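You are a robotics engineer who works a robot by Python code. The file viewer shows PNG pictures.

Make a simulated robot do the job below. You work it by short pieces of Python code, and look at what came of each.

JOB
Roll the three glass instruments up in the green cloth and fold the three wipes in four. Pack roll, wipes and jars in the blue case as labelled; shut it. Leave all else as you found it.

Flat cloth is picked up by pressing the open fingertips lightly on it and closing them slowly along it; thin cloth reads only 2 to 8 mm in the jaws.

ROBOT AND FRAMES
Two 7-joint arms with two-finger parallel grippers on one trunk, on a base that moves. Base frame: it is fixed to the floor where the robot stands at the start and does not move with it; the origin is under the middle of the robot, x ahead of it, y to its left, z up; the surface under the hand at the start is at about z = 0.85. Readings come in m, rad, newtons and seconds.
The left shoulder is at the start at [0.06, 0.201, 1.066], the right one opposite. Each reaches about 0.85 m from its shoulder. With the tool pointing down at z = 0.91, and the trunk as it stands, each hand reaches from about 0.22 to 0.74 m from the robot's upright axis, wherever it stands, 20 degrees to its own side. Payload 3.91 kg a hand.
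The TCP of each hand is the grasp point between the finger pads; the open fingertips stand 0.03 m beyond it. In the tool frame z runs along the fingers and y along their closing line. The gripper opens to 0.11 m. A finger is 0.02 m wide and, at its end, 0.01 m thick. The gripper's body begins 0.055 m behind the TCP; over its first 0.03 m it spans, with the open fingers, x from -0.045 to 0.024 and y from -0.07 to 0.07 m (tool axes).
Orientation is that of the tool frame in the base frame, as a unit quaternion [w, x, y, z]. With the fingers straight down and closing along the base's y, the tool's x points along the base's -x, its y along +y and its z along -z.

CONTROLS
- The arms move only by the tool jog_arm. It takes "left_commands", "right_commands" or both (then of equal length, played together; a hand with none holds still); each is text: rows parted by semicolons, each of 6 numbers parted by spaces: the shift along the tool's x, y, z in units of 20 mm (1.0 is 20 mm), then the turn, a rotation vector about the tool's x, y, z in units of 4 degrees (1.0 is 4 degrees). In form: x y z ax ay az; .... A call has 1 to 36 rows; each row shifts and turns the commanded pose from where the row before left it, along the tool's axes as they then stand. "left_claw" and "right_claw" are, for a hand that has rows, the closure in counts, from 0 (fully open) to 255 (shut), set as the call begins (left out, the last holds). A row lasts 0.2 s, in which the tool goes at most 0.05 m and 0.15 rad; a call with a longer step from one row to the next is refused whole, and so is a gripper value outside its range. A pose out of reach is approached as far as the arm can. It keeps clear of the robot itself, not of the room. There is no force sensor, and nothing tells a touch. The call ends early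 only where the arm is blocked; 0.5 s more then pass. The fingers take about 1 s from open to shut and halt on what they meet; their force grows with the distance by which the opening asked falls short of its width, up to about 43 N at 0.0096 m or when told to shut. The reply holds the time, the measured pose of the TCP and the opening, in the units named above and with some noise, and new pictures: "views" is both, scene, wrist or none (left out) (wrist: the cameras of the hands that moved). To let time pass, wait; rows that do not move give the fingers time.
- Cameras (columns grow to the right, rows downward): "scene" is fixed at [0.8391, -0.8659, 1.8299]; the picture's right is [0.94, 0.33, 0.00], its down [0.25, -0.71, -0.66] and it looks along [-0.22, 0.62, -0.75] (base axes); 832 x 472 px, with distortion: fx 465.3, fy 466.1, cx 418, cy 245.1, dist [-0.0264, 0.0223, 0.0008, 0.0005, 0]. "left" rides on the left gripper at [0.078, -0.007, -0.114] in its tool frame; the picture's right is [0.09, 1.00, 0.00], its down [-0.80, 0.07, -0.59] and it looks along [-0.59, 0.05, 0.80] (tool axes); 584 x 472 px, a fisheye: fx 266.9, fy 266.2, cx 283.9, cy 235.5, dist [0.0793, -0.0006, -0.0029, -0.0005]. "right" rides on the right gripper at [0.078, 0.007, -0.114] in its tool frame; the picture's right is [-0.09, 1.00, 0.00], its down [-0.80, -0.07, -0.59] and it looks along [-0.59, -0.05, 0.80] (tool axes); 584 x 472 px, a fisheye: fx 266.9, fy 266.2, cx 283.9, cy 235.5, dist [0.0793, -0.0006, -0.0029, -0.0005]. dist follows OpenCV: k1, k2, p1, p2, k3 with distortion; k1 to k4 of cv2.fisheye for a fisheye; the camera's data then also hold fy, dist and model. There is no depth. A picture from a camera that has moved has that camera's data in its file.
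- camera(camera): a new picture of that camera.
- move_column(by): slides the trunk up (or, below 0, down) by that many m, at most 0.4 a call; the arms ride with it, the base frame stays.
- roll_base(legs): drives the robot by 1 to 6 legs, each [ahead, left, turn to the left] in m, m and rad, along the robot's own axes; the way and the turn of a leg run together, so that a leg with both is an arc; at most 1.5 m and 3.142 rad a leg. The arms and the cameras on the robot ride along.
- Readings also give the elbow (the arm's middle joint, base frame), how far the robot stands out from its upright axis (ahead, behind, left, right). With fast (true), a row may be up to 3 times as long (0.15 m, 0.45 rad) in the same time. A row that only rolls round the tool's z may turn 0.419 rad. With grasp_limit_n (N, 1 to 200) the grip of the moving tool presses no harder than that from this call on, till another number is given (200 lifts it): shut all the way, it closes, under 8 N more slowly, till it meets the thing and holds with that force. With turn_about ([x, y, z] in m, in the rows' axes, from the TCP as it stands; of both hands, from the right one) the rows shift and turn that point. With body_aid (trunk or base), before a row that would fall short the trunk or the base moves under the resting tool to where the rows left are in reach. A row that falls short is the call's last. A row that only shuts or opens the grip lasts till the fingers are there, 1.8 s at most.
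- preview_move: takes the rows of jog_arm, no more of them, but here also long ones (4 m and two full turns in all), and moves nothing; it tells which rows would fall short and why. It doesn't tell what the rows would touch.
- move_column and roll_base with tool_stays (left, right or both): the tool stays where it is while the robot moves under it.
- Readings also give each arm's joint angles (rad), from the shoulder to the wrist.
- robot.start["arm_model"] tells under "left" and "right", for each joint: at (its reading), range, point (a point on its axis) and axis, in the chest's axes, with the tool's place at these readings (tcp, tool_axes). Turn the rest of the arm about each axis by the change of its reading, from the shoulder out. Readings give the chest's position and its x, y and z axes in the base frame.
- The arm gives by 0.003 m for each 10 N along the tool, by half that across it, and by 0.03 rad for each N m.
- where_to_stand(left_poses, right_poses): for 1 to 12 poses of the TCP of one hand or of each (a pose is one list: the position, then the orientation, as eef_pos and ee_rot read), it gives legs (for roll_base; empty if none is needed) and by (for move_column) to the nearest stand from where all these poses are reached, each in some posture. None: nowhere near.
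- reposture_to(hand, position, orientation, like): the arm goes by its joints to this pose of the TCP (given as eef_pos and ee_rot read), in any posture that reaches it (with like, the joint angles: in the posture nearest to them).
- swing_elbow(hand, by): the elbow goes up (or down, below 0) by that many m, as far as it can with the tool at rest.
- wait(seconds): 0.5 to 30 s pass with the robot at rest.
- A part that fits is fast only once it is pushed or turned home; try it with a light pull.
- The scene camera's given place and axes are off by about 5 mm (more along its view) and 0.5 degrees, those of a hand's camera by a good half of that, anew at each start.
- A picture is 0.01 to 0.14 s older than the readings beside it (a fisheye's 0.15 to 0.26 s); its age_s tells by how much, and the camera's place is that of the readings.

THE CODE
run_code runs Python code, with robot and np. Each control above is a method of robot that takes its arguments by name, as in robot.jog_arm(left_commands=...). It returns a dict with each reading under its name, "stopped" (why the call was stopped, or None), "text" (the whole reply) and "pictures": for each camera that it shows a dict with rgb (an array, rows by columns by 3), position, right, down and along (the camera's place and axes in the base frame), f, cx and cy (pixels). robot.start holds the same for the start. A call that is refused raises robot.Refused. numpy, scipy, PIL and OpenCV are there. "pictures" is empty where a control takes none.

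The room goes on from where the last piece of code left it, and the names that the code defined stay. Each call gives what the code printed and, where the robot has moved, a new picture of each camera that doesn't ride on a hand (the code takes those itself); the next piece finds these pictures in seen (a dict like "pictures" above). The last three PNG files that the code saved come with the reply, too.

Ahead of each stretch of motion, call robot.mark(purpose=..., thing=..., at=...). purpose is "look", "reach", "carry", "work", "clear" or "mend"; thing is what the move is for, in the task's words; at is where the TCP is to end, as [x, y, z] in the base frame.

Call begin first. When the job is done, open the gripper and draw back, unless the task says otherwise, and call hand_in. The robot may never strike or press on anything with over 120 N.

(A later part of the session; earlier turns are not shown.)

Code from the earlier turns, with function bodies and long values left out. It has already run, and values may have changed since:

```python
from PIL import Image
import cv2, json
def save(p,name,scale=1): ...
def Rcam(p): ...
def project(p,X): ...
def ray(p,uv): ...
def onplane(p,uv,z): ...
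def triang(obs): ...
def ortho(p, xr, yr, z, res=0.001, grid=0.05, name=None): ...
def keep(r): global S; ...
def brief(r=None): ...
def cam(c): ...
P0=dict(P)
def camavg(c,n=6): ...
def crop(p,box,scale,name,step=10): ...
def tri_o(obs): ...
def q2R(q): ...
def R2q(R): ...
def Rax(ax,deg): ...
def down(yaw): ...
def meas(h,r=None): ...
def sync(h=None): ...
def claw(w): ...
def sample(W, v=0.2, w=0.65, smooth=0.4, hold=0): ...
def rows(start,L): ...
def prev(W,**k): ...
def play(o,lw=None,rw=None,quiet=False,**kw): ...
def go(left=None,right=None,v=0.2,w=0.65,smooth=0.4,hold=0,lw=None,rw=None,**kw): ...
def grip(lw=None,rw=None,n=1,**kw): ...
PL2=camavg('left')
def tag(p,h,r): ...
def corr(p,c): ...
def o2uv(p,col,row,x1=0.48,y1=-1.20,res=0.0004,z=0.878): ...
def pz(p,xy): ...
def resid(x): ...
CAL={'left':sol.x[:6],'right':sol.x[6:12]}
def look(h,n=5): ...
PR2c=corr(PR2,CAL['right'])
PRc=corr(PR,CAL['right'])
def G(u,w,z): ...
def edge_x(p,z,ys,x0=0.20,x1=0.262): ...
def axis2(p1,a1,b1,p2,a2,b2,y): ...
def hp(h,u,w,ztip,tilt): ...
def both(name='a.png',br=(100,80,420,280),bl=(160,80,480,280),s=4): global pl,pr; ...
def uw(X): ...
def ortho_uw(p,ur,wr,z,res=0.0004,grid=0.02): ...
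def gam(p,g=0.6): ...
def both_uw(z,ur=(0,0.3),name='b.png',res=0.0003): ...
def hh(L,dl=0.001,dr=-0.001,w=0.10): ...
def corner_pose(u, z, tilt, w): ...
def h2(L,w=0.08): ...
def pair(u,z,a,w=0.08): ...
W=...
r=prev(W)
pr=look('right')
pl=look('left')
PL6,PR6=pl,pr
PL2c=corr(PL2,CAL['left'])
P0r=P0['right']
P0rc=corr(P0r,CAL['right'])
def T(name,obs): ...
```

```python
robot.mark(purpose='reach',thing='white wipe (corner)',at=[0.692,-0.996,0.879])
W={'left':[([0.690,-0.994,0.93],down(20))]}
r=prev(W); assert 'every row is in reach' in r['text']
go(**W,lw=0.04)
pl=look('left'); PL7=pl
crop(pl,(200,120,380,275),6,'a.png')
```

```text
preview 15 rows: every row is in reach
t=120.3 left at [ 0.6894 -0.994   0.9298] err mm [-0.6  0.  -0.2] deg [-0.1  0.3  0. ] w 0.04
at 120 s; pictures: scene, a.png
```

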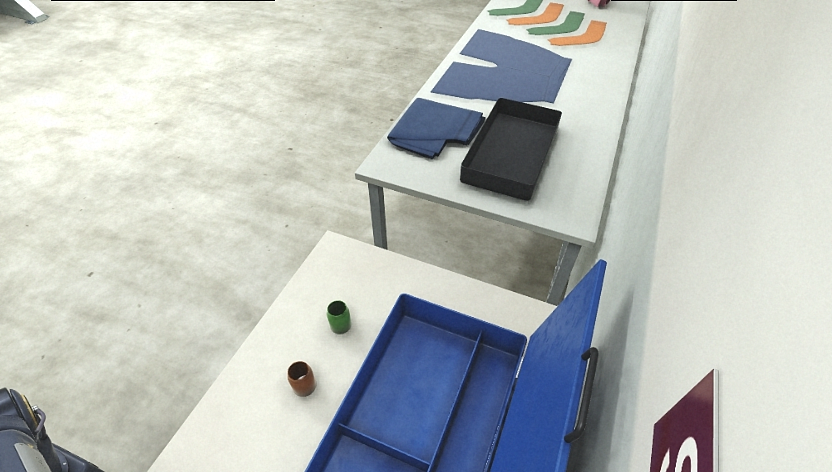

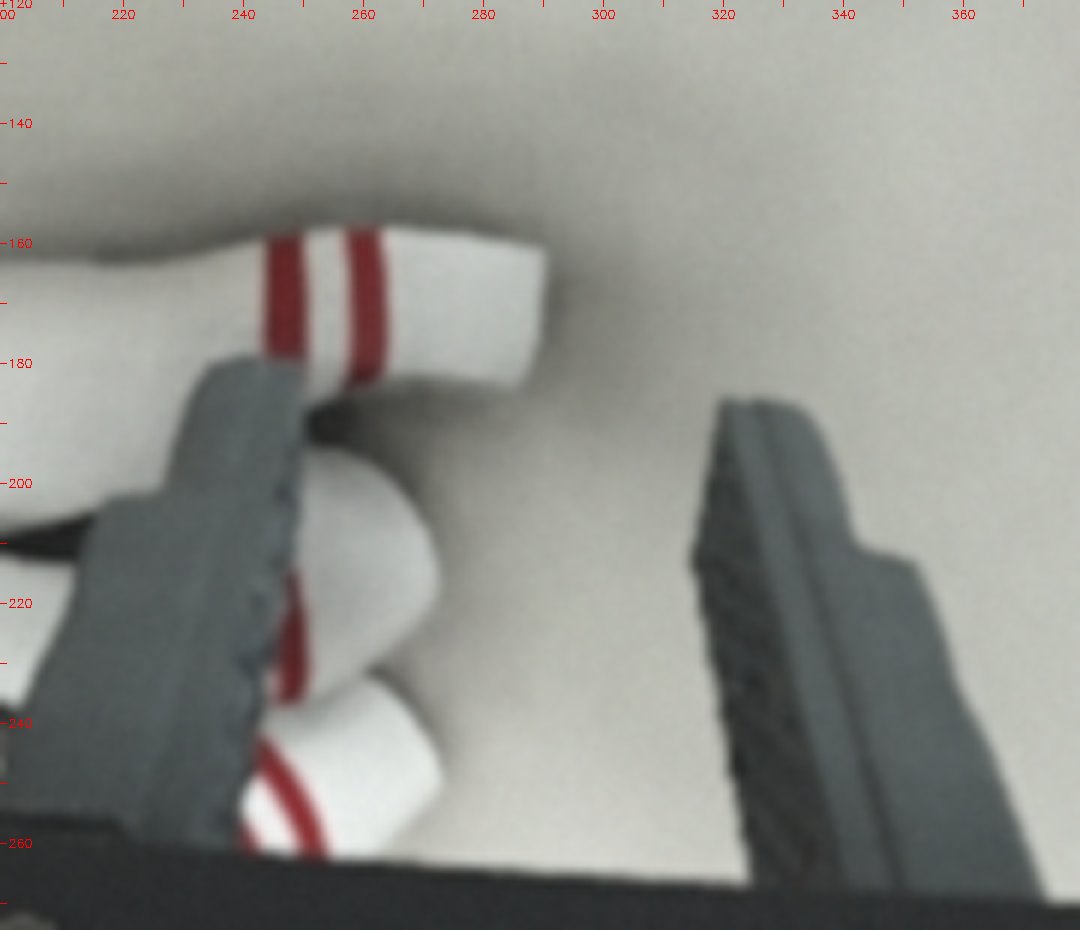

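```python
T('corner1',[(PL7,(290.3,160.8)),(PL6,(274.5,190))])
T('stripe1 edge',[(PL7,(260,157.5)),(PL6,(270,208.5))])
T('stripe2 edge',[(PL7,(247,158.5)),(PL6,(271.5,215))])
T('w1 crest',[(PL7,(287.5,183.5)),(PL6,(285,194)),(PL2c,(451.5,207))])
T('w3 a',[(PL7,(262,232)),(PL2c,(470.5,206))])
T('w3 b',[(PL7,(273,249.5)),(PL2c,(479.5,200.5))])
def show_tips(p,im,box,s,pos,R,wd):
    for sy in (-1,1):
        c=[pos+R@np.array([a,sy*(wd/2+b),0.03]) for a,b in ((0.01,0),(0.01,0.01),(-0.01,0.01),(-0.01,0))]
        uv=(project(p,np.array(c))-box[:2]+0.5)*s
        cv2.polylines(im,[uv.astype(np.int32)],True,(0,160,255),2)
    return im
box=(200,120,380,275); im=crop(pl,box,6,None)
Image.fromarray(show_tips(pl,im,np.array(box),6,np.array([0.6927,-0.996,0.885]),down(20),0.04)).save('a.png')
```

```text
corner1 [ 0.6811 -0.9916  0.8511] [[0.5, -0.8], [0.4, 0.3]]
stripe1 edge [ 0.6851 -1.0138  0.86  ] [[0.5, -0.8], [0.4, 0.3]]
stripe2 edge [ 0.6904 -1.0222  0.8593] [[0.1, -0.3], [0.1, 0.1]]
w1 crest [ 0.6945 -0.9867  0.8607] [[1.6, -1.0], [1.3, 0.7], [-0.5, 0.3]]
w3 a [ 0.751  -0.9855  0.8512] [[-0.0, -0.6], [0.3, 0.0]]
w3 b [ 0.7639 -0.9692  0.8545] [[-0.2, 0.7], [-0.3, -0.1]]
at 120 s; pictures: a.png
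```

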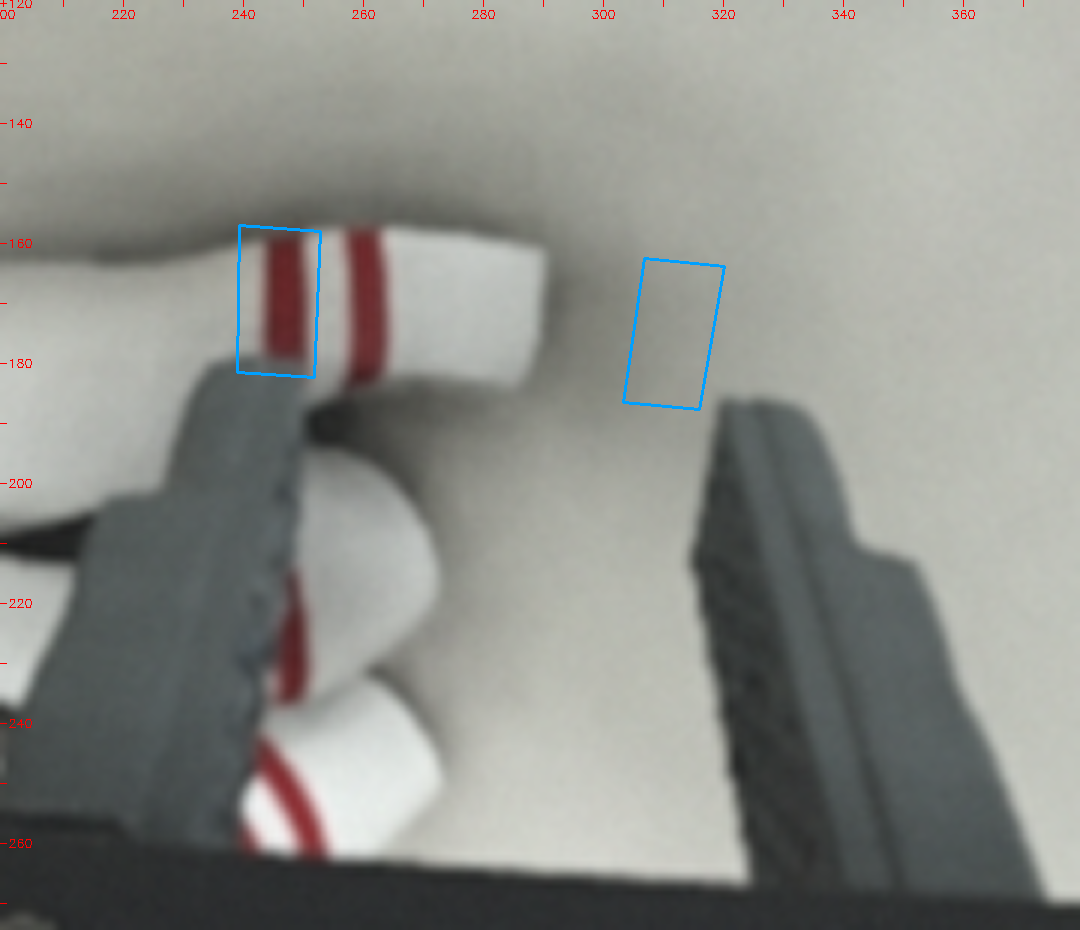

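```python
e=np.array([0.33,-0.94,0]); hdir=np.array([0.94,0.33,0])
c=np.array([0.6927,-0.996,0.878])+0.004*e+0.001*hdir
go(left=[(c+[0,0,0.02],None),(c,None)],v=[0.08,0.04],smooth=0.2)
robot.mark(purpose='work',thing='white wipe (draw out the corner)',at=(c-0.05*hdir).tolist())
go(left=[(c-0.05*hdir,None)],v=0.05,smooth=0.2)
pl=look('left'); crop(pl,(130,100,400,275),4,'a.png')
pr=look('right'); crop(pr,(150,150,420,275),4,'b.png')
```

```text
t=121.7 left at [ 0.6953 -1.0004  0.8829] err mm [ 0.3 -1.   4.9] deg [-0.3 -0.1 -0.2] w 0.04
t=123.4 left at [ 0.6494 -1.0165  0.8827] err mm [ 1.4 -0.6  4.7] deg [-0.6 -0.6  0. ] w 0.04
at 124 s; pictures: scene, a.png, b.png
```

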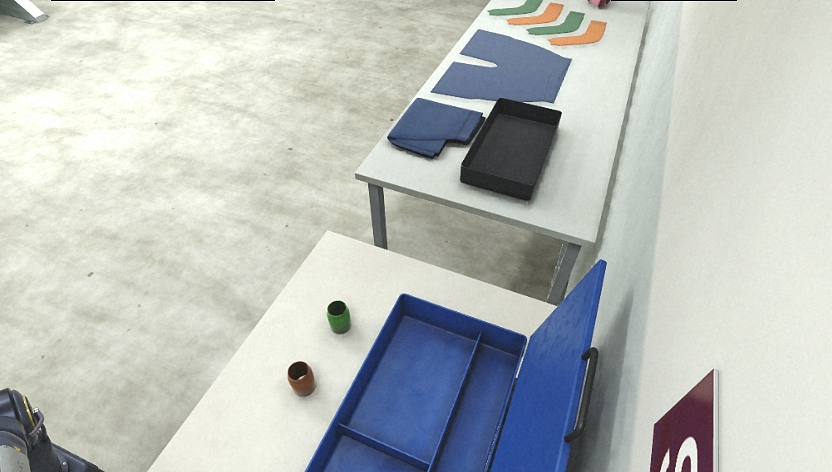

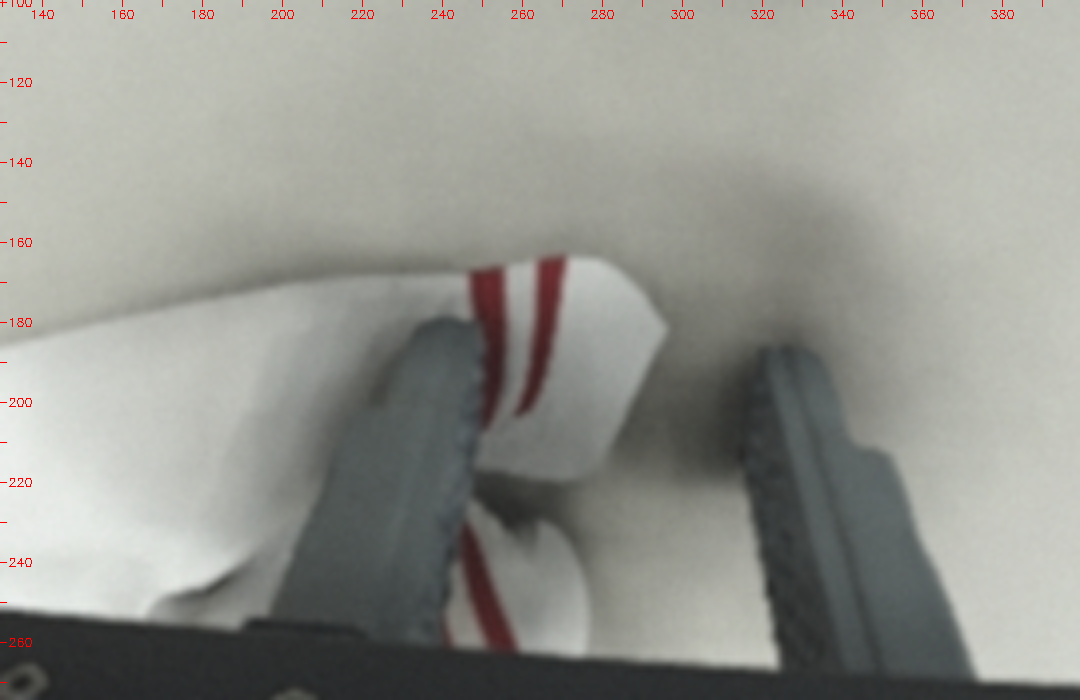

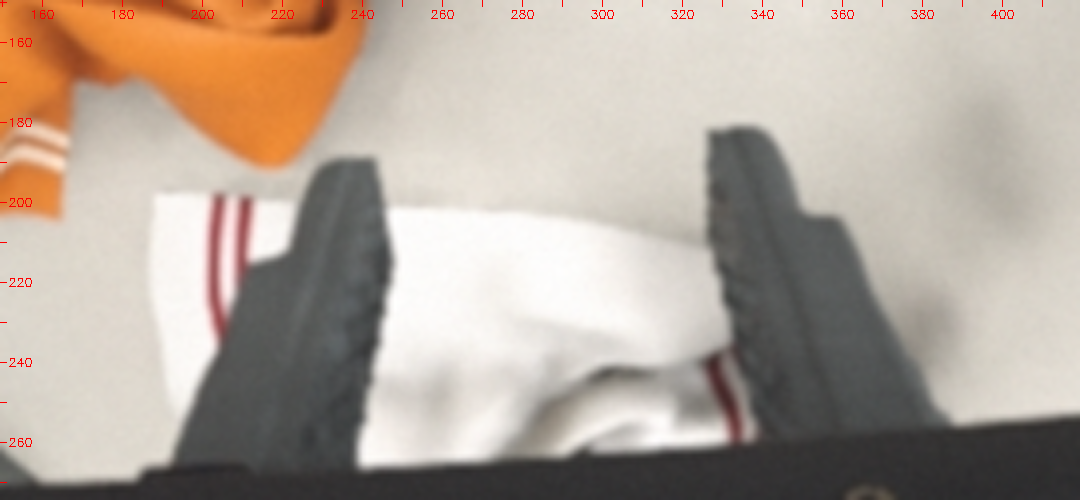

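```python
print(onplane(pr,[(188,198),(186.5,215),(192,250),(260,201.5),(326,211)],0.852))
print(onplane(pl,[(296.5,181.5),(278,164),(200,170),(130,186)],0.854))
Image.fromarray(np.hstack([ortho(pl,(0.55,0.95),(-1.28,-0.93),0.853,0.0005,0.02),ortho(pr,(0.55,0.95),(-1.28,-0.93),0.853,0.0005,0.02)])).save('b.png')
save(pl,'a.png',2)
```

```text
[[ 0.7894702  -1.22120277  0.852     ]
 [ 0.81246341 -1.2058084   0.852     ]
 [ 0.85682461 -1.16110133  0.852     ]
 [ 0.72046441 -1.15371367  0.852     ]
 [ 0.66302836 -1.08634995  0.852     ]]
[[ 0.63566285 -1.01476196  0.854     ]
 [ 0.63044635 -1.02893371  0.854     ]
 [ 0.65240624 -1.0686589   0.854     ]
 [ 0.68118089 -1.10963151  0.854     ]]
at 124 s; pictures: b.png, a.png
```

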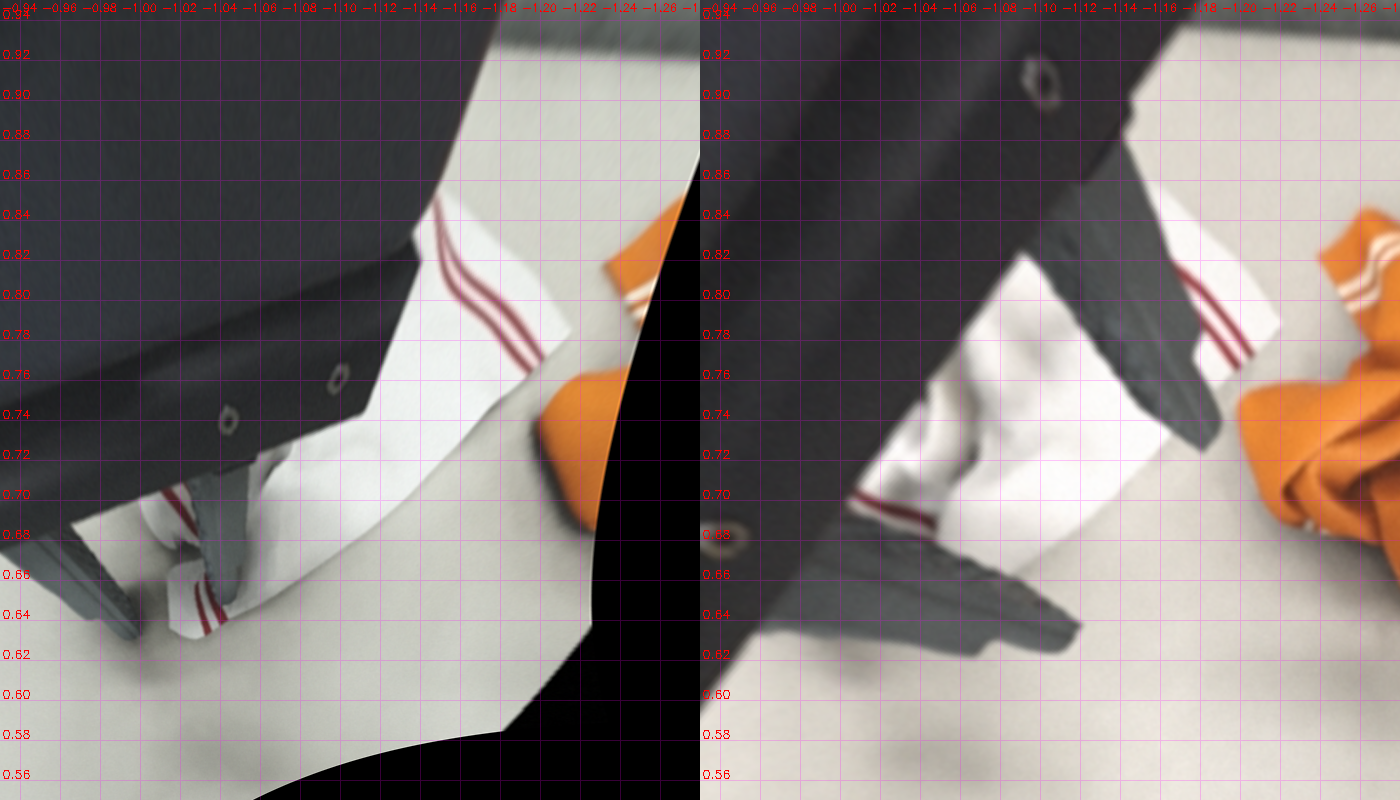

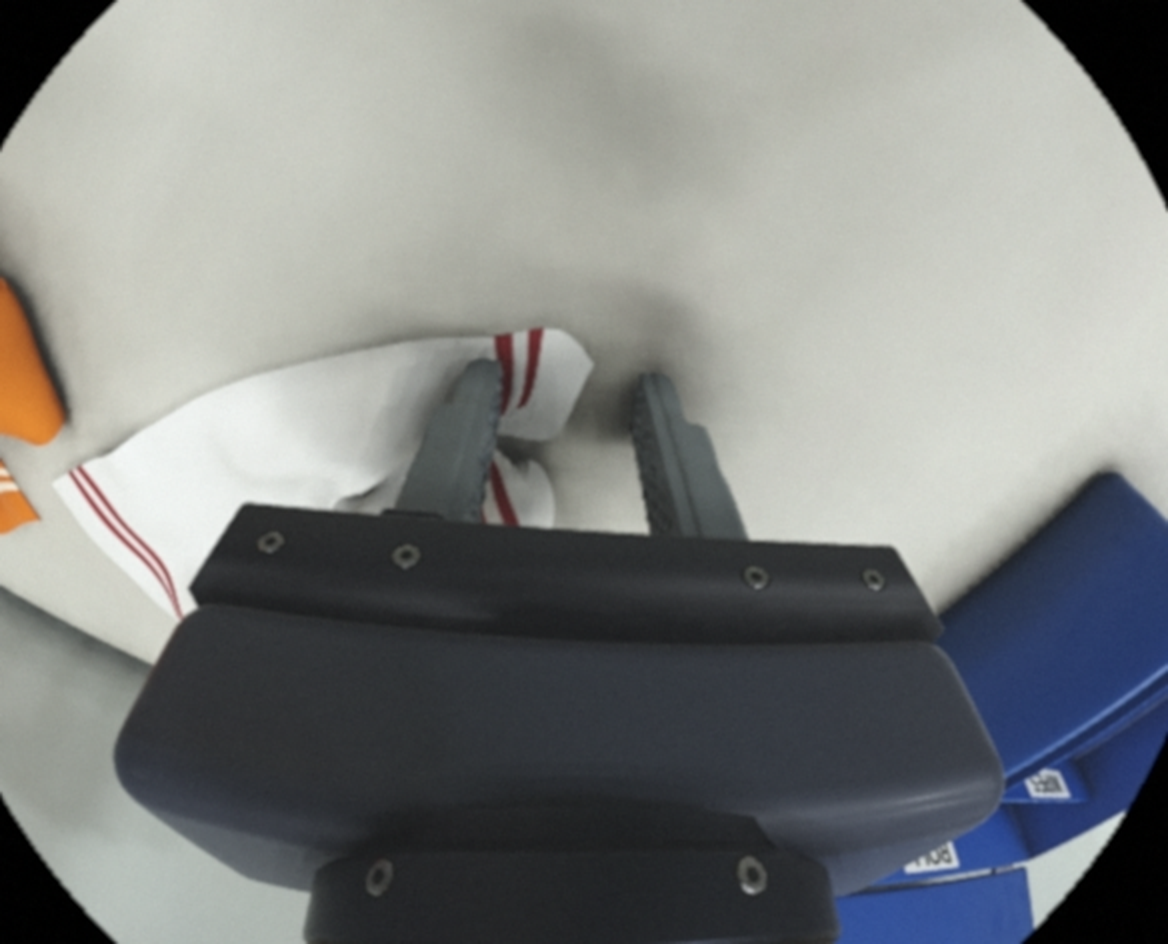

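```python
robot.mark(purpose='work',thing='white wipe (draw it out flat)',at=[0.52,-0.885,0.88])
go(left=[([0.63,-1.005,0.8795],down(16)),([0.57,-0.945,0.8795],down(0)),([0.52,-0.885,0.8795],down(-15))],v=0.08,smooth=0.4)
pl=look('left'); pr=look('right')
def two(xr,yr,z=0.853,res=0.0006,name='b.png',grid=0.02):
    Image.fromarray(np.hstack([ortho(pl,xr,yr,z,res,grid),ortho(pr,xr,yr,z,res,grid)])).save(name)
two((0.42,0.92),(-1.28,-0.78),res=0.00065,grid=0.05)
crop(pl,(130,100,400,275),4,'a.png')
```

```text
t=126.7 left at [ 0.52   -0.8862  0.8827] err mm [ 0.  -1.2  3.2] deg [-0.9 -0.3  0.2] w 0.0403
at 127 s; pictures: scene, b.png, a.png
```

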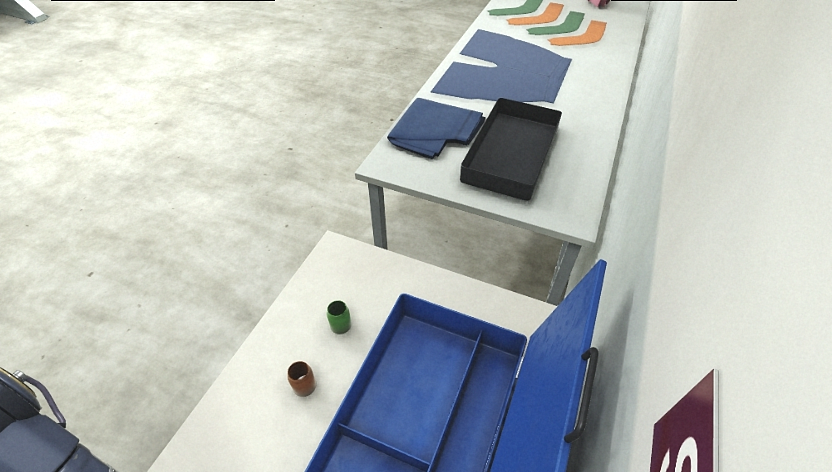

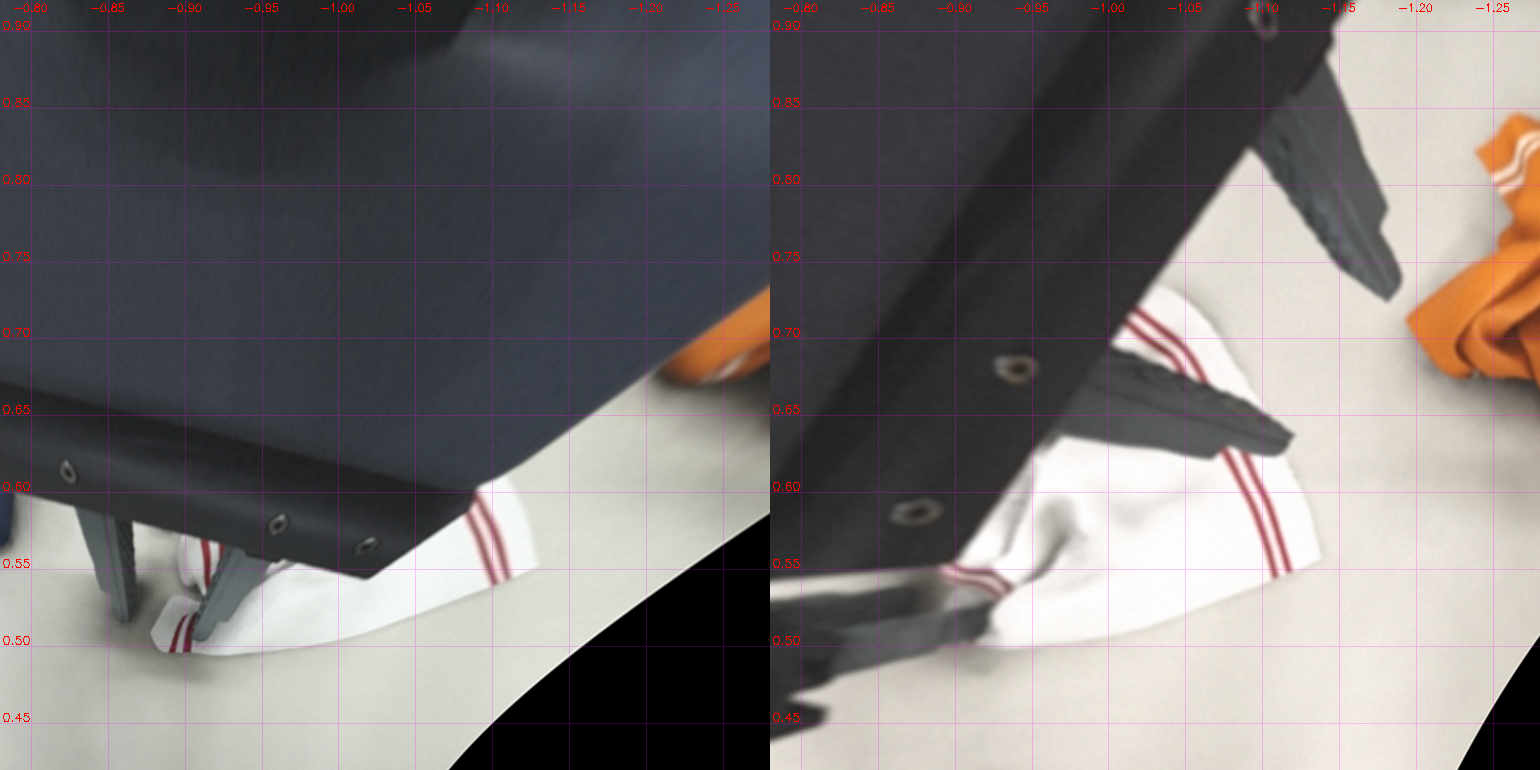

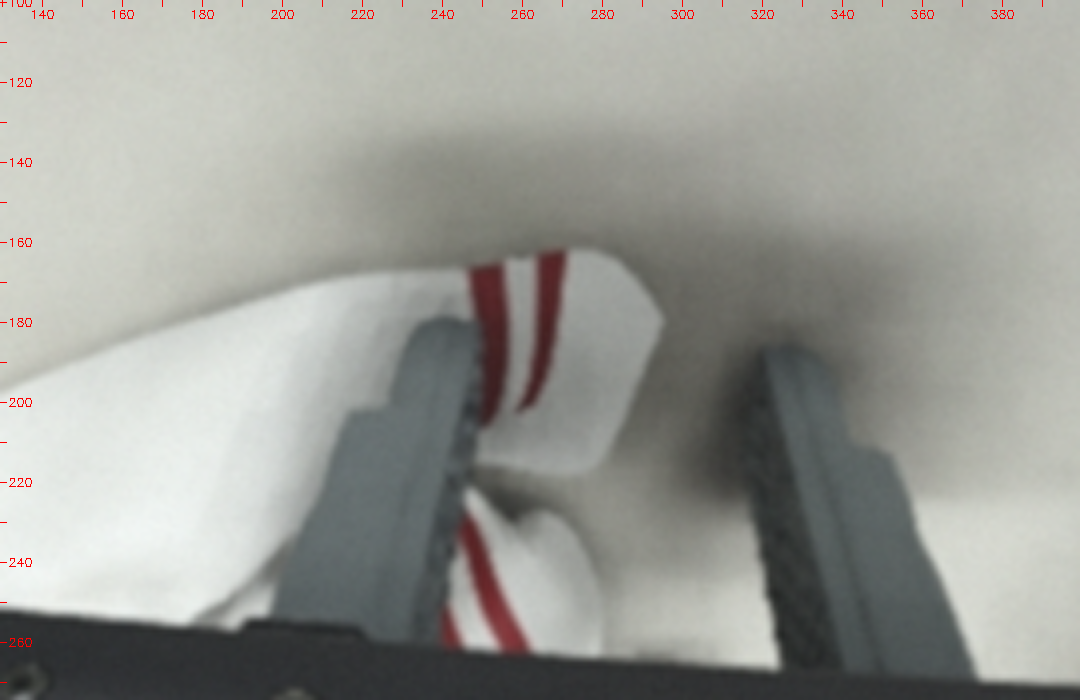

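```python
robot.mark(purpose='reach',thing='white wipe (near corners)',at=[0.555,-1.105,0.88])
W={'left':[([0.52,-0.885,0.925],down(-22)),([0.515,-0.895,1.0],down(-85))],'right':[([0.62,-1.18,1.035],down(65)),([0.555,-1.11,1.0],down(105))]}
r=prev(W); assert 'every row is in reach' in r['text']
go(**W,v=0.15,rw=0.042)
pl=look('left'); pr=look('right')
two((0.44,0.84),(-1.2,-0.80),res=0.0005,grid=0.02)
```

```text
preview 12 rows: every row is in reach
t=129.6 left at [ 0.514 -0.895  1.   ] err mm [-1.  0.  0.] deg [ 0.2  0.  -0.2] w 0.04
t=129.6 right at [ 0.5545 -1.1099  1.0008] err mm [-0.5  0.1  0.8] deg [ 0.2  0.  -0. ] w 0.041
at 130 s; pictures: scene, b.png
```

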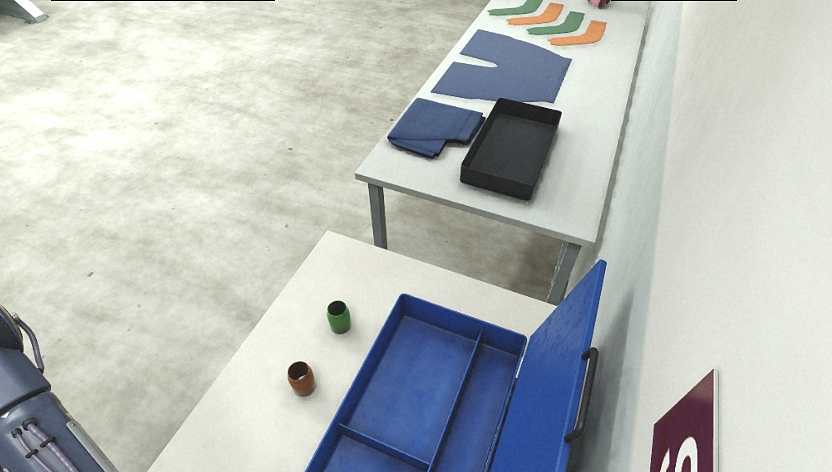

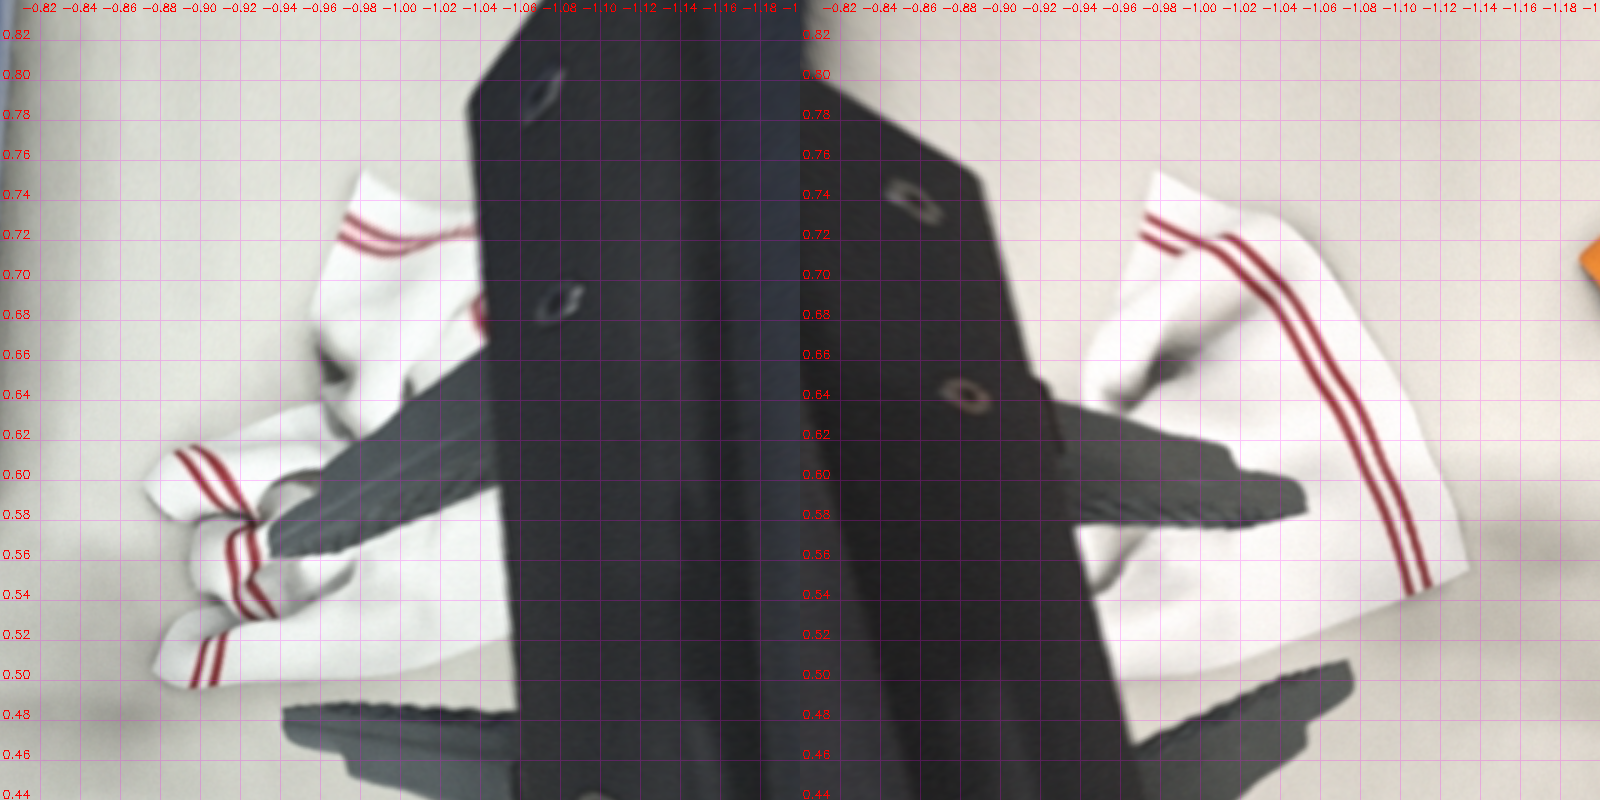

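```python
PL8,PR8=pl,pr
crop(gam(pl,1.6),(255,125,415,265),8,'a.png')
```

```text
at 130 s; pictures: a.png
```

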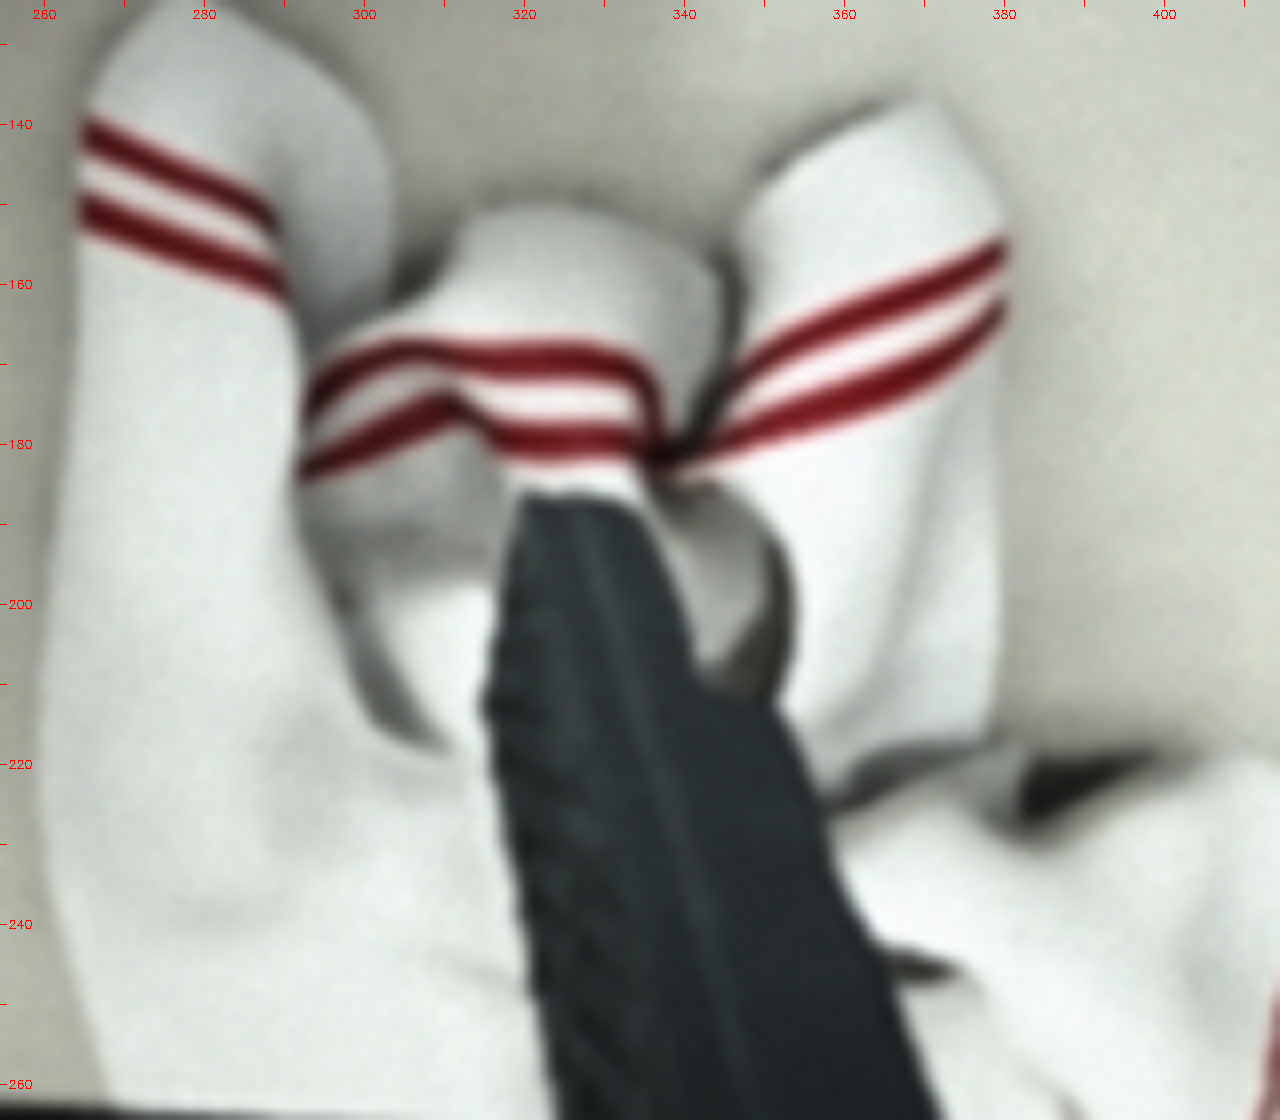

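```python
def tipR(x,y,z,wd=0.06,tilt=25,yaw=87):
    # far finger of the right hand: middle of its lowest tip edge at x,y,z
    d=Rax([0,0,1],yaw-90); R=d@Rax([1,0,0],tilt)@down(90)
    return (np.array([x,y,z])-R@np.array([0.01,-(wd/2+0.005),0.03]),R)
def tipL(x,y,z,wd=0.06,yaw=-72):
    # near finger of the left hand
    R=down(yaw); return (np.array([x,y,z])-R@np.array([0,-(wd/2+0.005),0.03]),R)
print(tipR(0.504,-0.912,0.85),tipL(0.618,-0.915,0.85))
W={'right':[tipR(0.50,-0.96,0.93),tipR(0.504,-0.912,0.885)],'left':[tipL(0.61,-0.89,0.96),tipL(0.618,-0.915,0.885)]}
r=prev(W)
W2={h:W[h]+[x] for h,x in (('right',tipR(0.445,-0.90,0.85)),('left',tipL(0.69,-0.92,0.85,yaw=-90)))}
r=prev(W2)
```

```text
(array([ 0.46885875, -0.91377876,  0.88141542]), array([[-4.74324847e-02, -9.98629535e-01,  2.21181309e-02],
       [-9.05065724e-01,  5.23359562e-02,  4.22039078e-01],
       [-4.22618262e-01,  9.38401050e-17, -9.06307787e-01]])) (array([ 0.65128698, -0.90418441,  0.88      ]), array([[-0.30901699,  0.95105652,  0.        ],
       [ 0.95105652,  0.30901699,  0.        ],
       [ 0.        ,  0.        , -1.        ]]))
preview 9 rows: every row is in reach
preview 11 rows: every row is in reach
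at 130 s; pictures: scene
```

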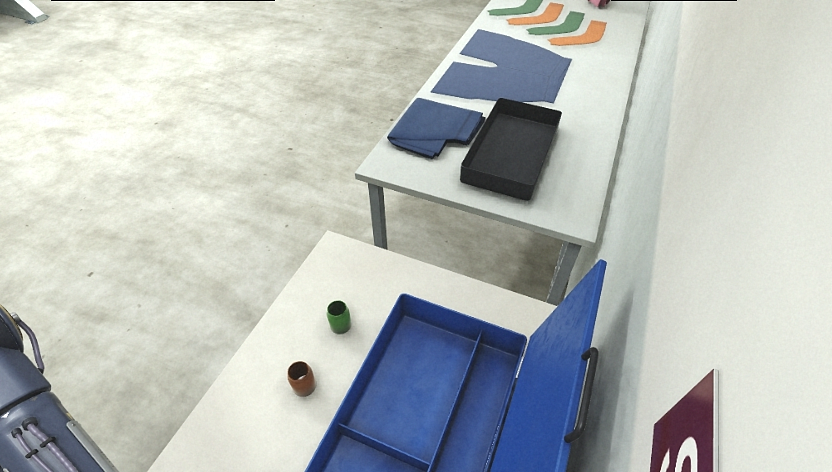

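```python
wr,wl=0.016,0.08
W={'right':[tipR(0.50,-0.98,0.94,wr),tipR(0.504,-0.912,0.882,wr)],'left':[tipL(0.61,-0.89,0.96,wl),tipL(0.618,-0.915,0.882,wl)]}
r=prev(W,v=0.15); assert 'every row is in reach' in r['text']
robot.mark(purpose='reach',thing='white wipe (ends of the pleated hem)',at=tipR(0.504,-0.912,0.85,wr)[0].tolist())
go(**W,v=0.15,rw=wr,lw=wl)
pl=look('left'); pr=look('right')
bl=(150,90,350,275); br=(170,100,370,275)
a=show_tips(pl,crop(gam(pl,1.4),bl,4,None),np.array(bl),4,*tipL(0.618,-0.915,0.855,wl),wl)
b=show_tips(pr,crop(gam(pr,1.4),br,4,None),np.array(br),4,*tipR(0.504,-0.912,0.852,wr),wr)
Image.fromarray(np.vstack([a,b])).save('a.png'); print(S['text'])
```

```text
preview 10 rows: every row is in reach
t=132.0 left at [ 0.6603 -0.9012  0.9109] err mm [-0.5 -0.1 -1.1] deg [ 0.  -0.2  0.1] w 0.08
t=132.0 right at [ 0.4898 -0.9144  0.9136] err mm [-1.   0.5  0.2] deg [ 0.1 -0.1  0.2] w 0.0145
clock: 132.0
left_eef_pos: [0.6603, -0.9012, 0.9109]
left_ee_rot: [0.001, 0.587, 0.81, 0.001]
left_gripper_width: 0.08
left_joint angles: [-0.143, 1.023, -0.14, 1.011, -0.255, 1.147, -1.026]
left_elbow: [0.379, -0.837, 1.245]
right_eef_pos: [0.4898, -0.9144, 0.9136]
right_ee_rot: [0.158, -0.673, 0.707, 0.149]
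right_gripper_width: 0.0145
right_joint angles: [-0.394, 1.007, 0.291, 1.491, -0.293, 0.632, -0.796]
right_elbow: [0.338, -1.219, 1.273]
left joints allow a turn about the tool's z of: [2.094, -4.538]
right joints allow a turn about the tool's z of: [4.712, -2.618]
trunk travel left (down, up): [-0.51, 0.08]
robot x, y, heading: [0.0248, -1.0435, -0.052]
stands out: [0.69, 0.29, 0.29, 0.29]
chest position: [0.0258, -1.0418, 1.0654]
chest axes: [[0.9987, -0.0511, -0.0028], [0.0511, 0.9987, -0.0005], [0.0028, 0.0003, 1.0]]
at 132 s; pictures: scene, a.png
```

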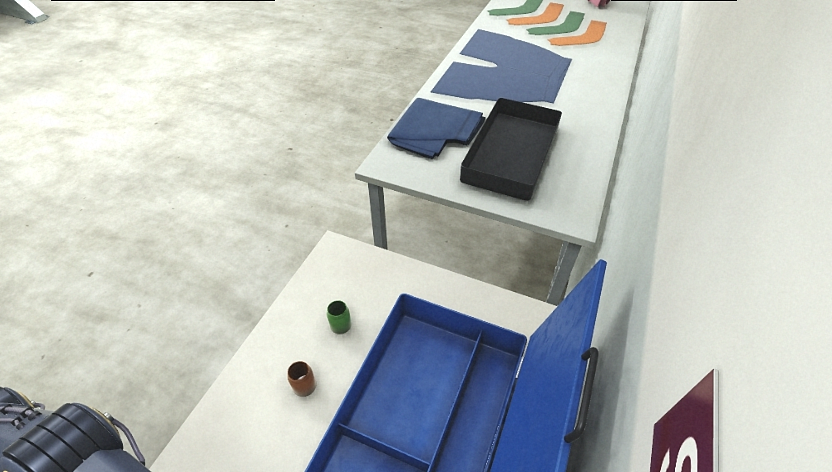

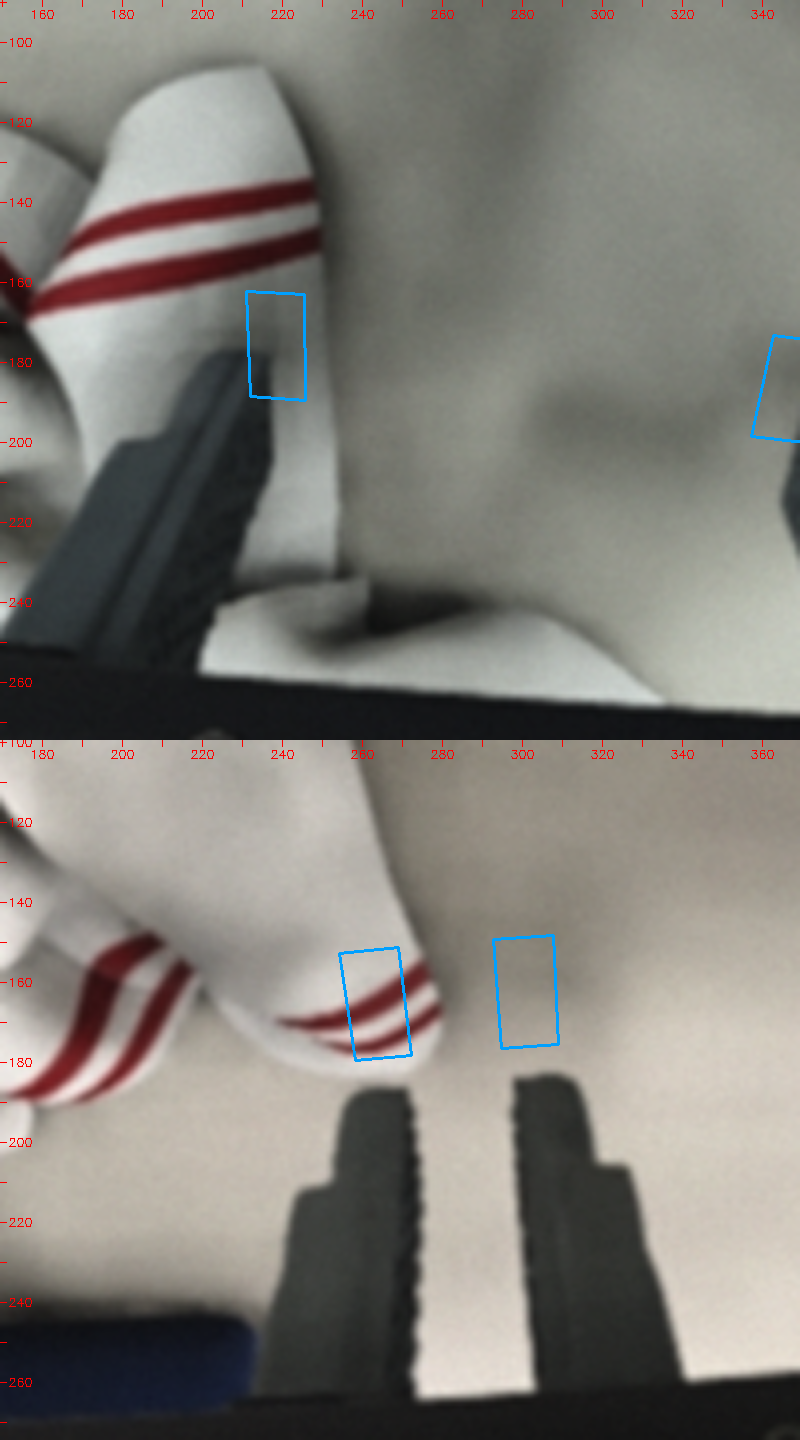

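```python
go(right=[tipR(0.504,-0.912,0.8485,wr)],left=[tipL(0.620,-0.914,0.8505,wl)],v=0.05,smooth=0.2)
robot.mark(purpose='work',thing='white wipe (stretch out the pleats)',at=tipR(0.452,-0.902,0.8485,wr)[0].tolist())
go(right=[tipR(0.452,-0.902,0.8485,wr)],left=[tipL(0.692,-0.922,0.850,wl,yaw=-93)],v=0.04,w=0.3,smooth=0.4)
pl=look('left'); pr=look('right')
two((0.40,0.80),(-1.22,-0.82),res=0.0005,grid=0.02)
```

```text
t=133.5 left at [ 0.6619 -0.8999  0.8816] err mm [-0.9  0.2  1.1] deg [-0.   0.2 -0. ] w 0.08
t=133.5 right at [ 0.4904 -0.9139  0.8821] err mm [-0.4  1.   2.2] deg [ 0.2 -0.3  0.1] w 0.0163
t=136.5 left at [ 0.7362 -0.9244  0.8812] err mm [-0.7 -0.   1.2] deg [0.  0.5 0. ] w 0.0803
t=136.5 right at [ 0.4389 -0.9041  0.8822] err mm [0.1 0.8 2.3] deg [ 0.2 -0.4  0.1] w 0.0165
at 136 s; pictures: scene, b.png
```

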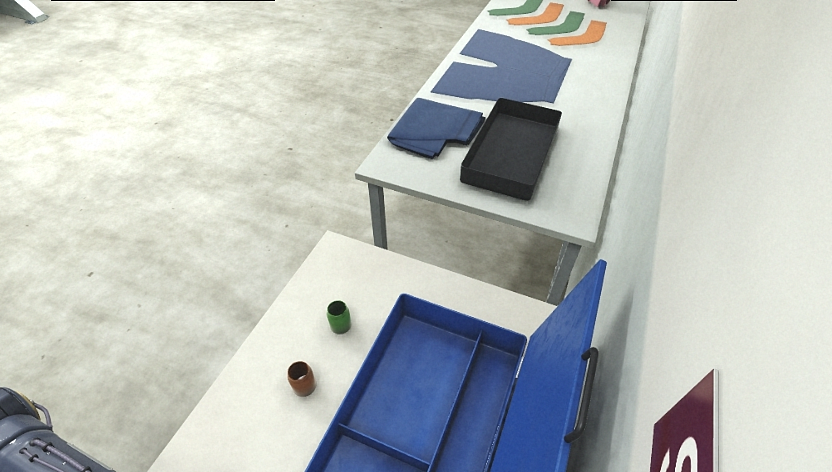

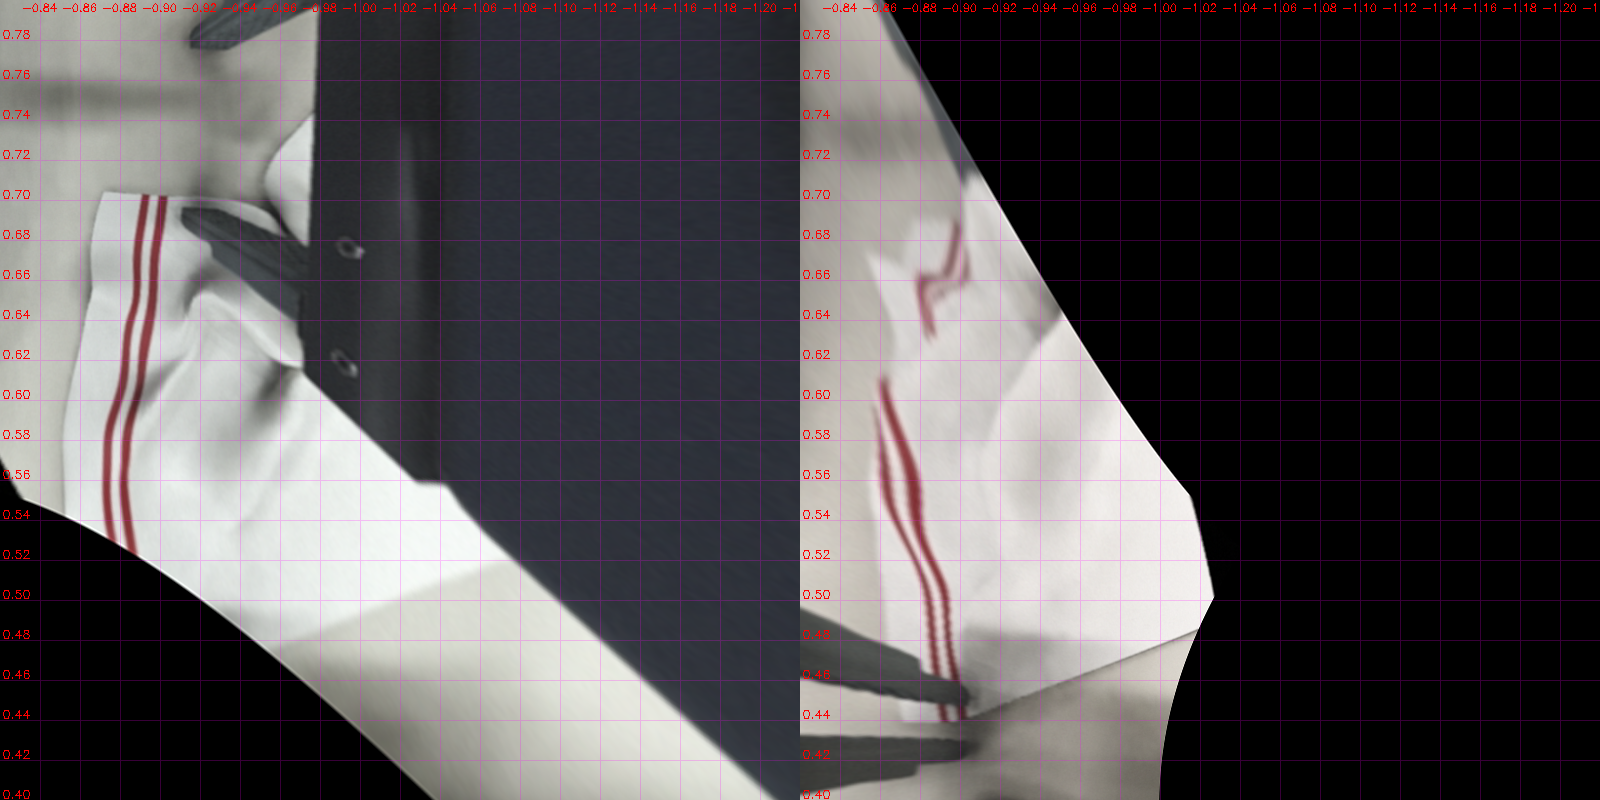

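```python
robot.mark(purpose='reach',thing='white wipe (far right corner)',at=[0.73,-1.02,0.885])
Rr=Rax([0,1,0],-22)@down(35)
W={'right':[tipR(0.455,-0.915,0.89,wr),([0.56,-1.08,0.985],Rax([0,1,0],-8)@down(65)),([0.675,-1.10,0.985],Rr)]}
r=prev(W,v=0.17); assert 'every row is in reach' in r['text']
go(**W,v=0.17)
pl=look('left'); pr=look('right')
two((0.44,0.84),(-1.22,-0.82),res=0.0005,grid=0.02)
save(gam(pr,1.5),'a.png',2)
```

```text
preview 14 rows: every row is in reach
t=139.7 right at [ 0.6748 -1.1001  0.9861] err mm [-0.2 -0.1  1.1] deg [ 0.1 -0.2  0. ] w 0.0165
at 140 s; pictures: scene, b.png, a.png
```

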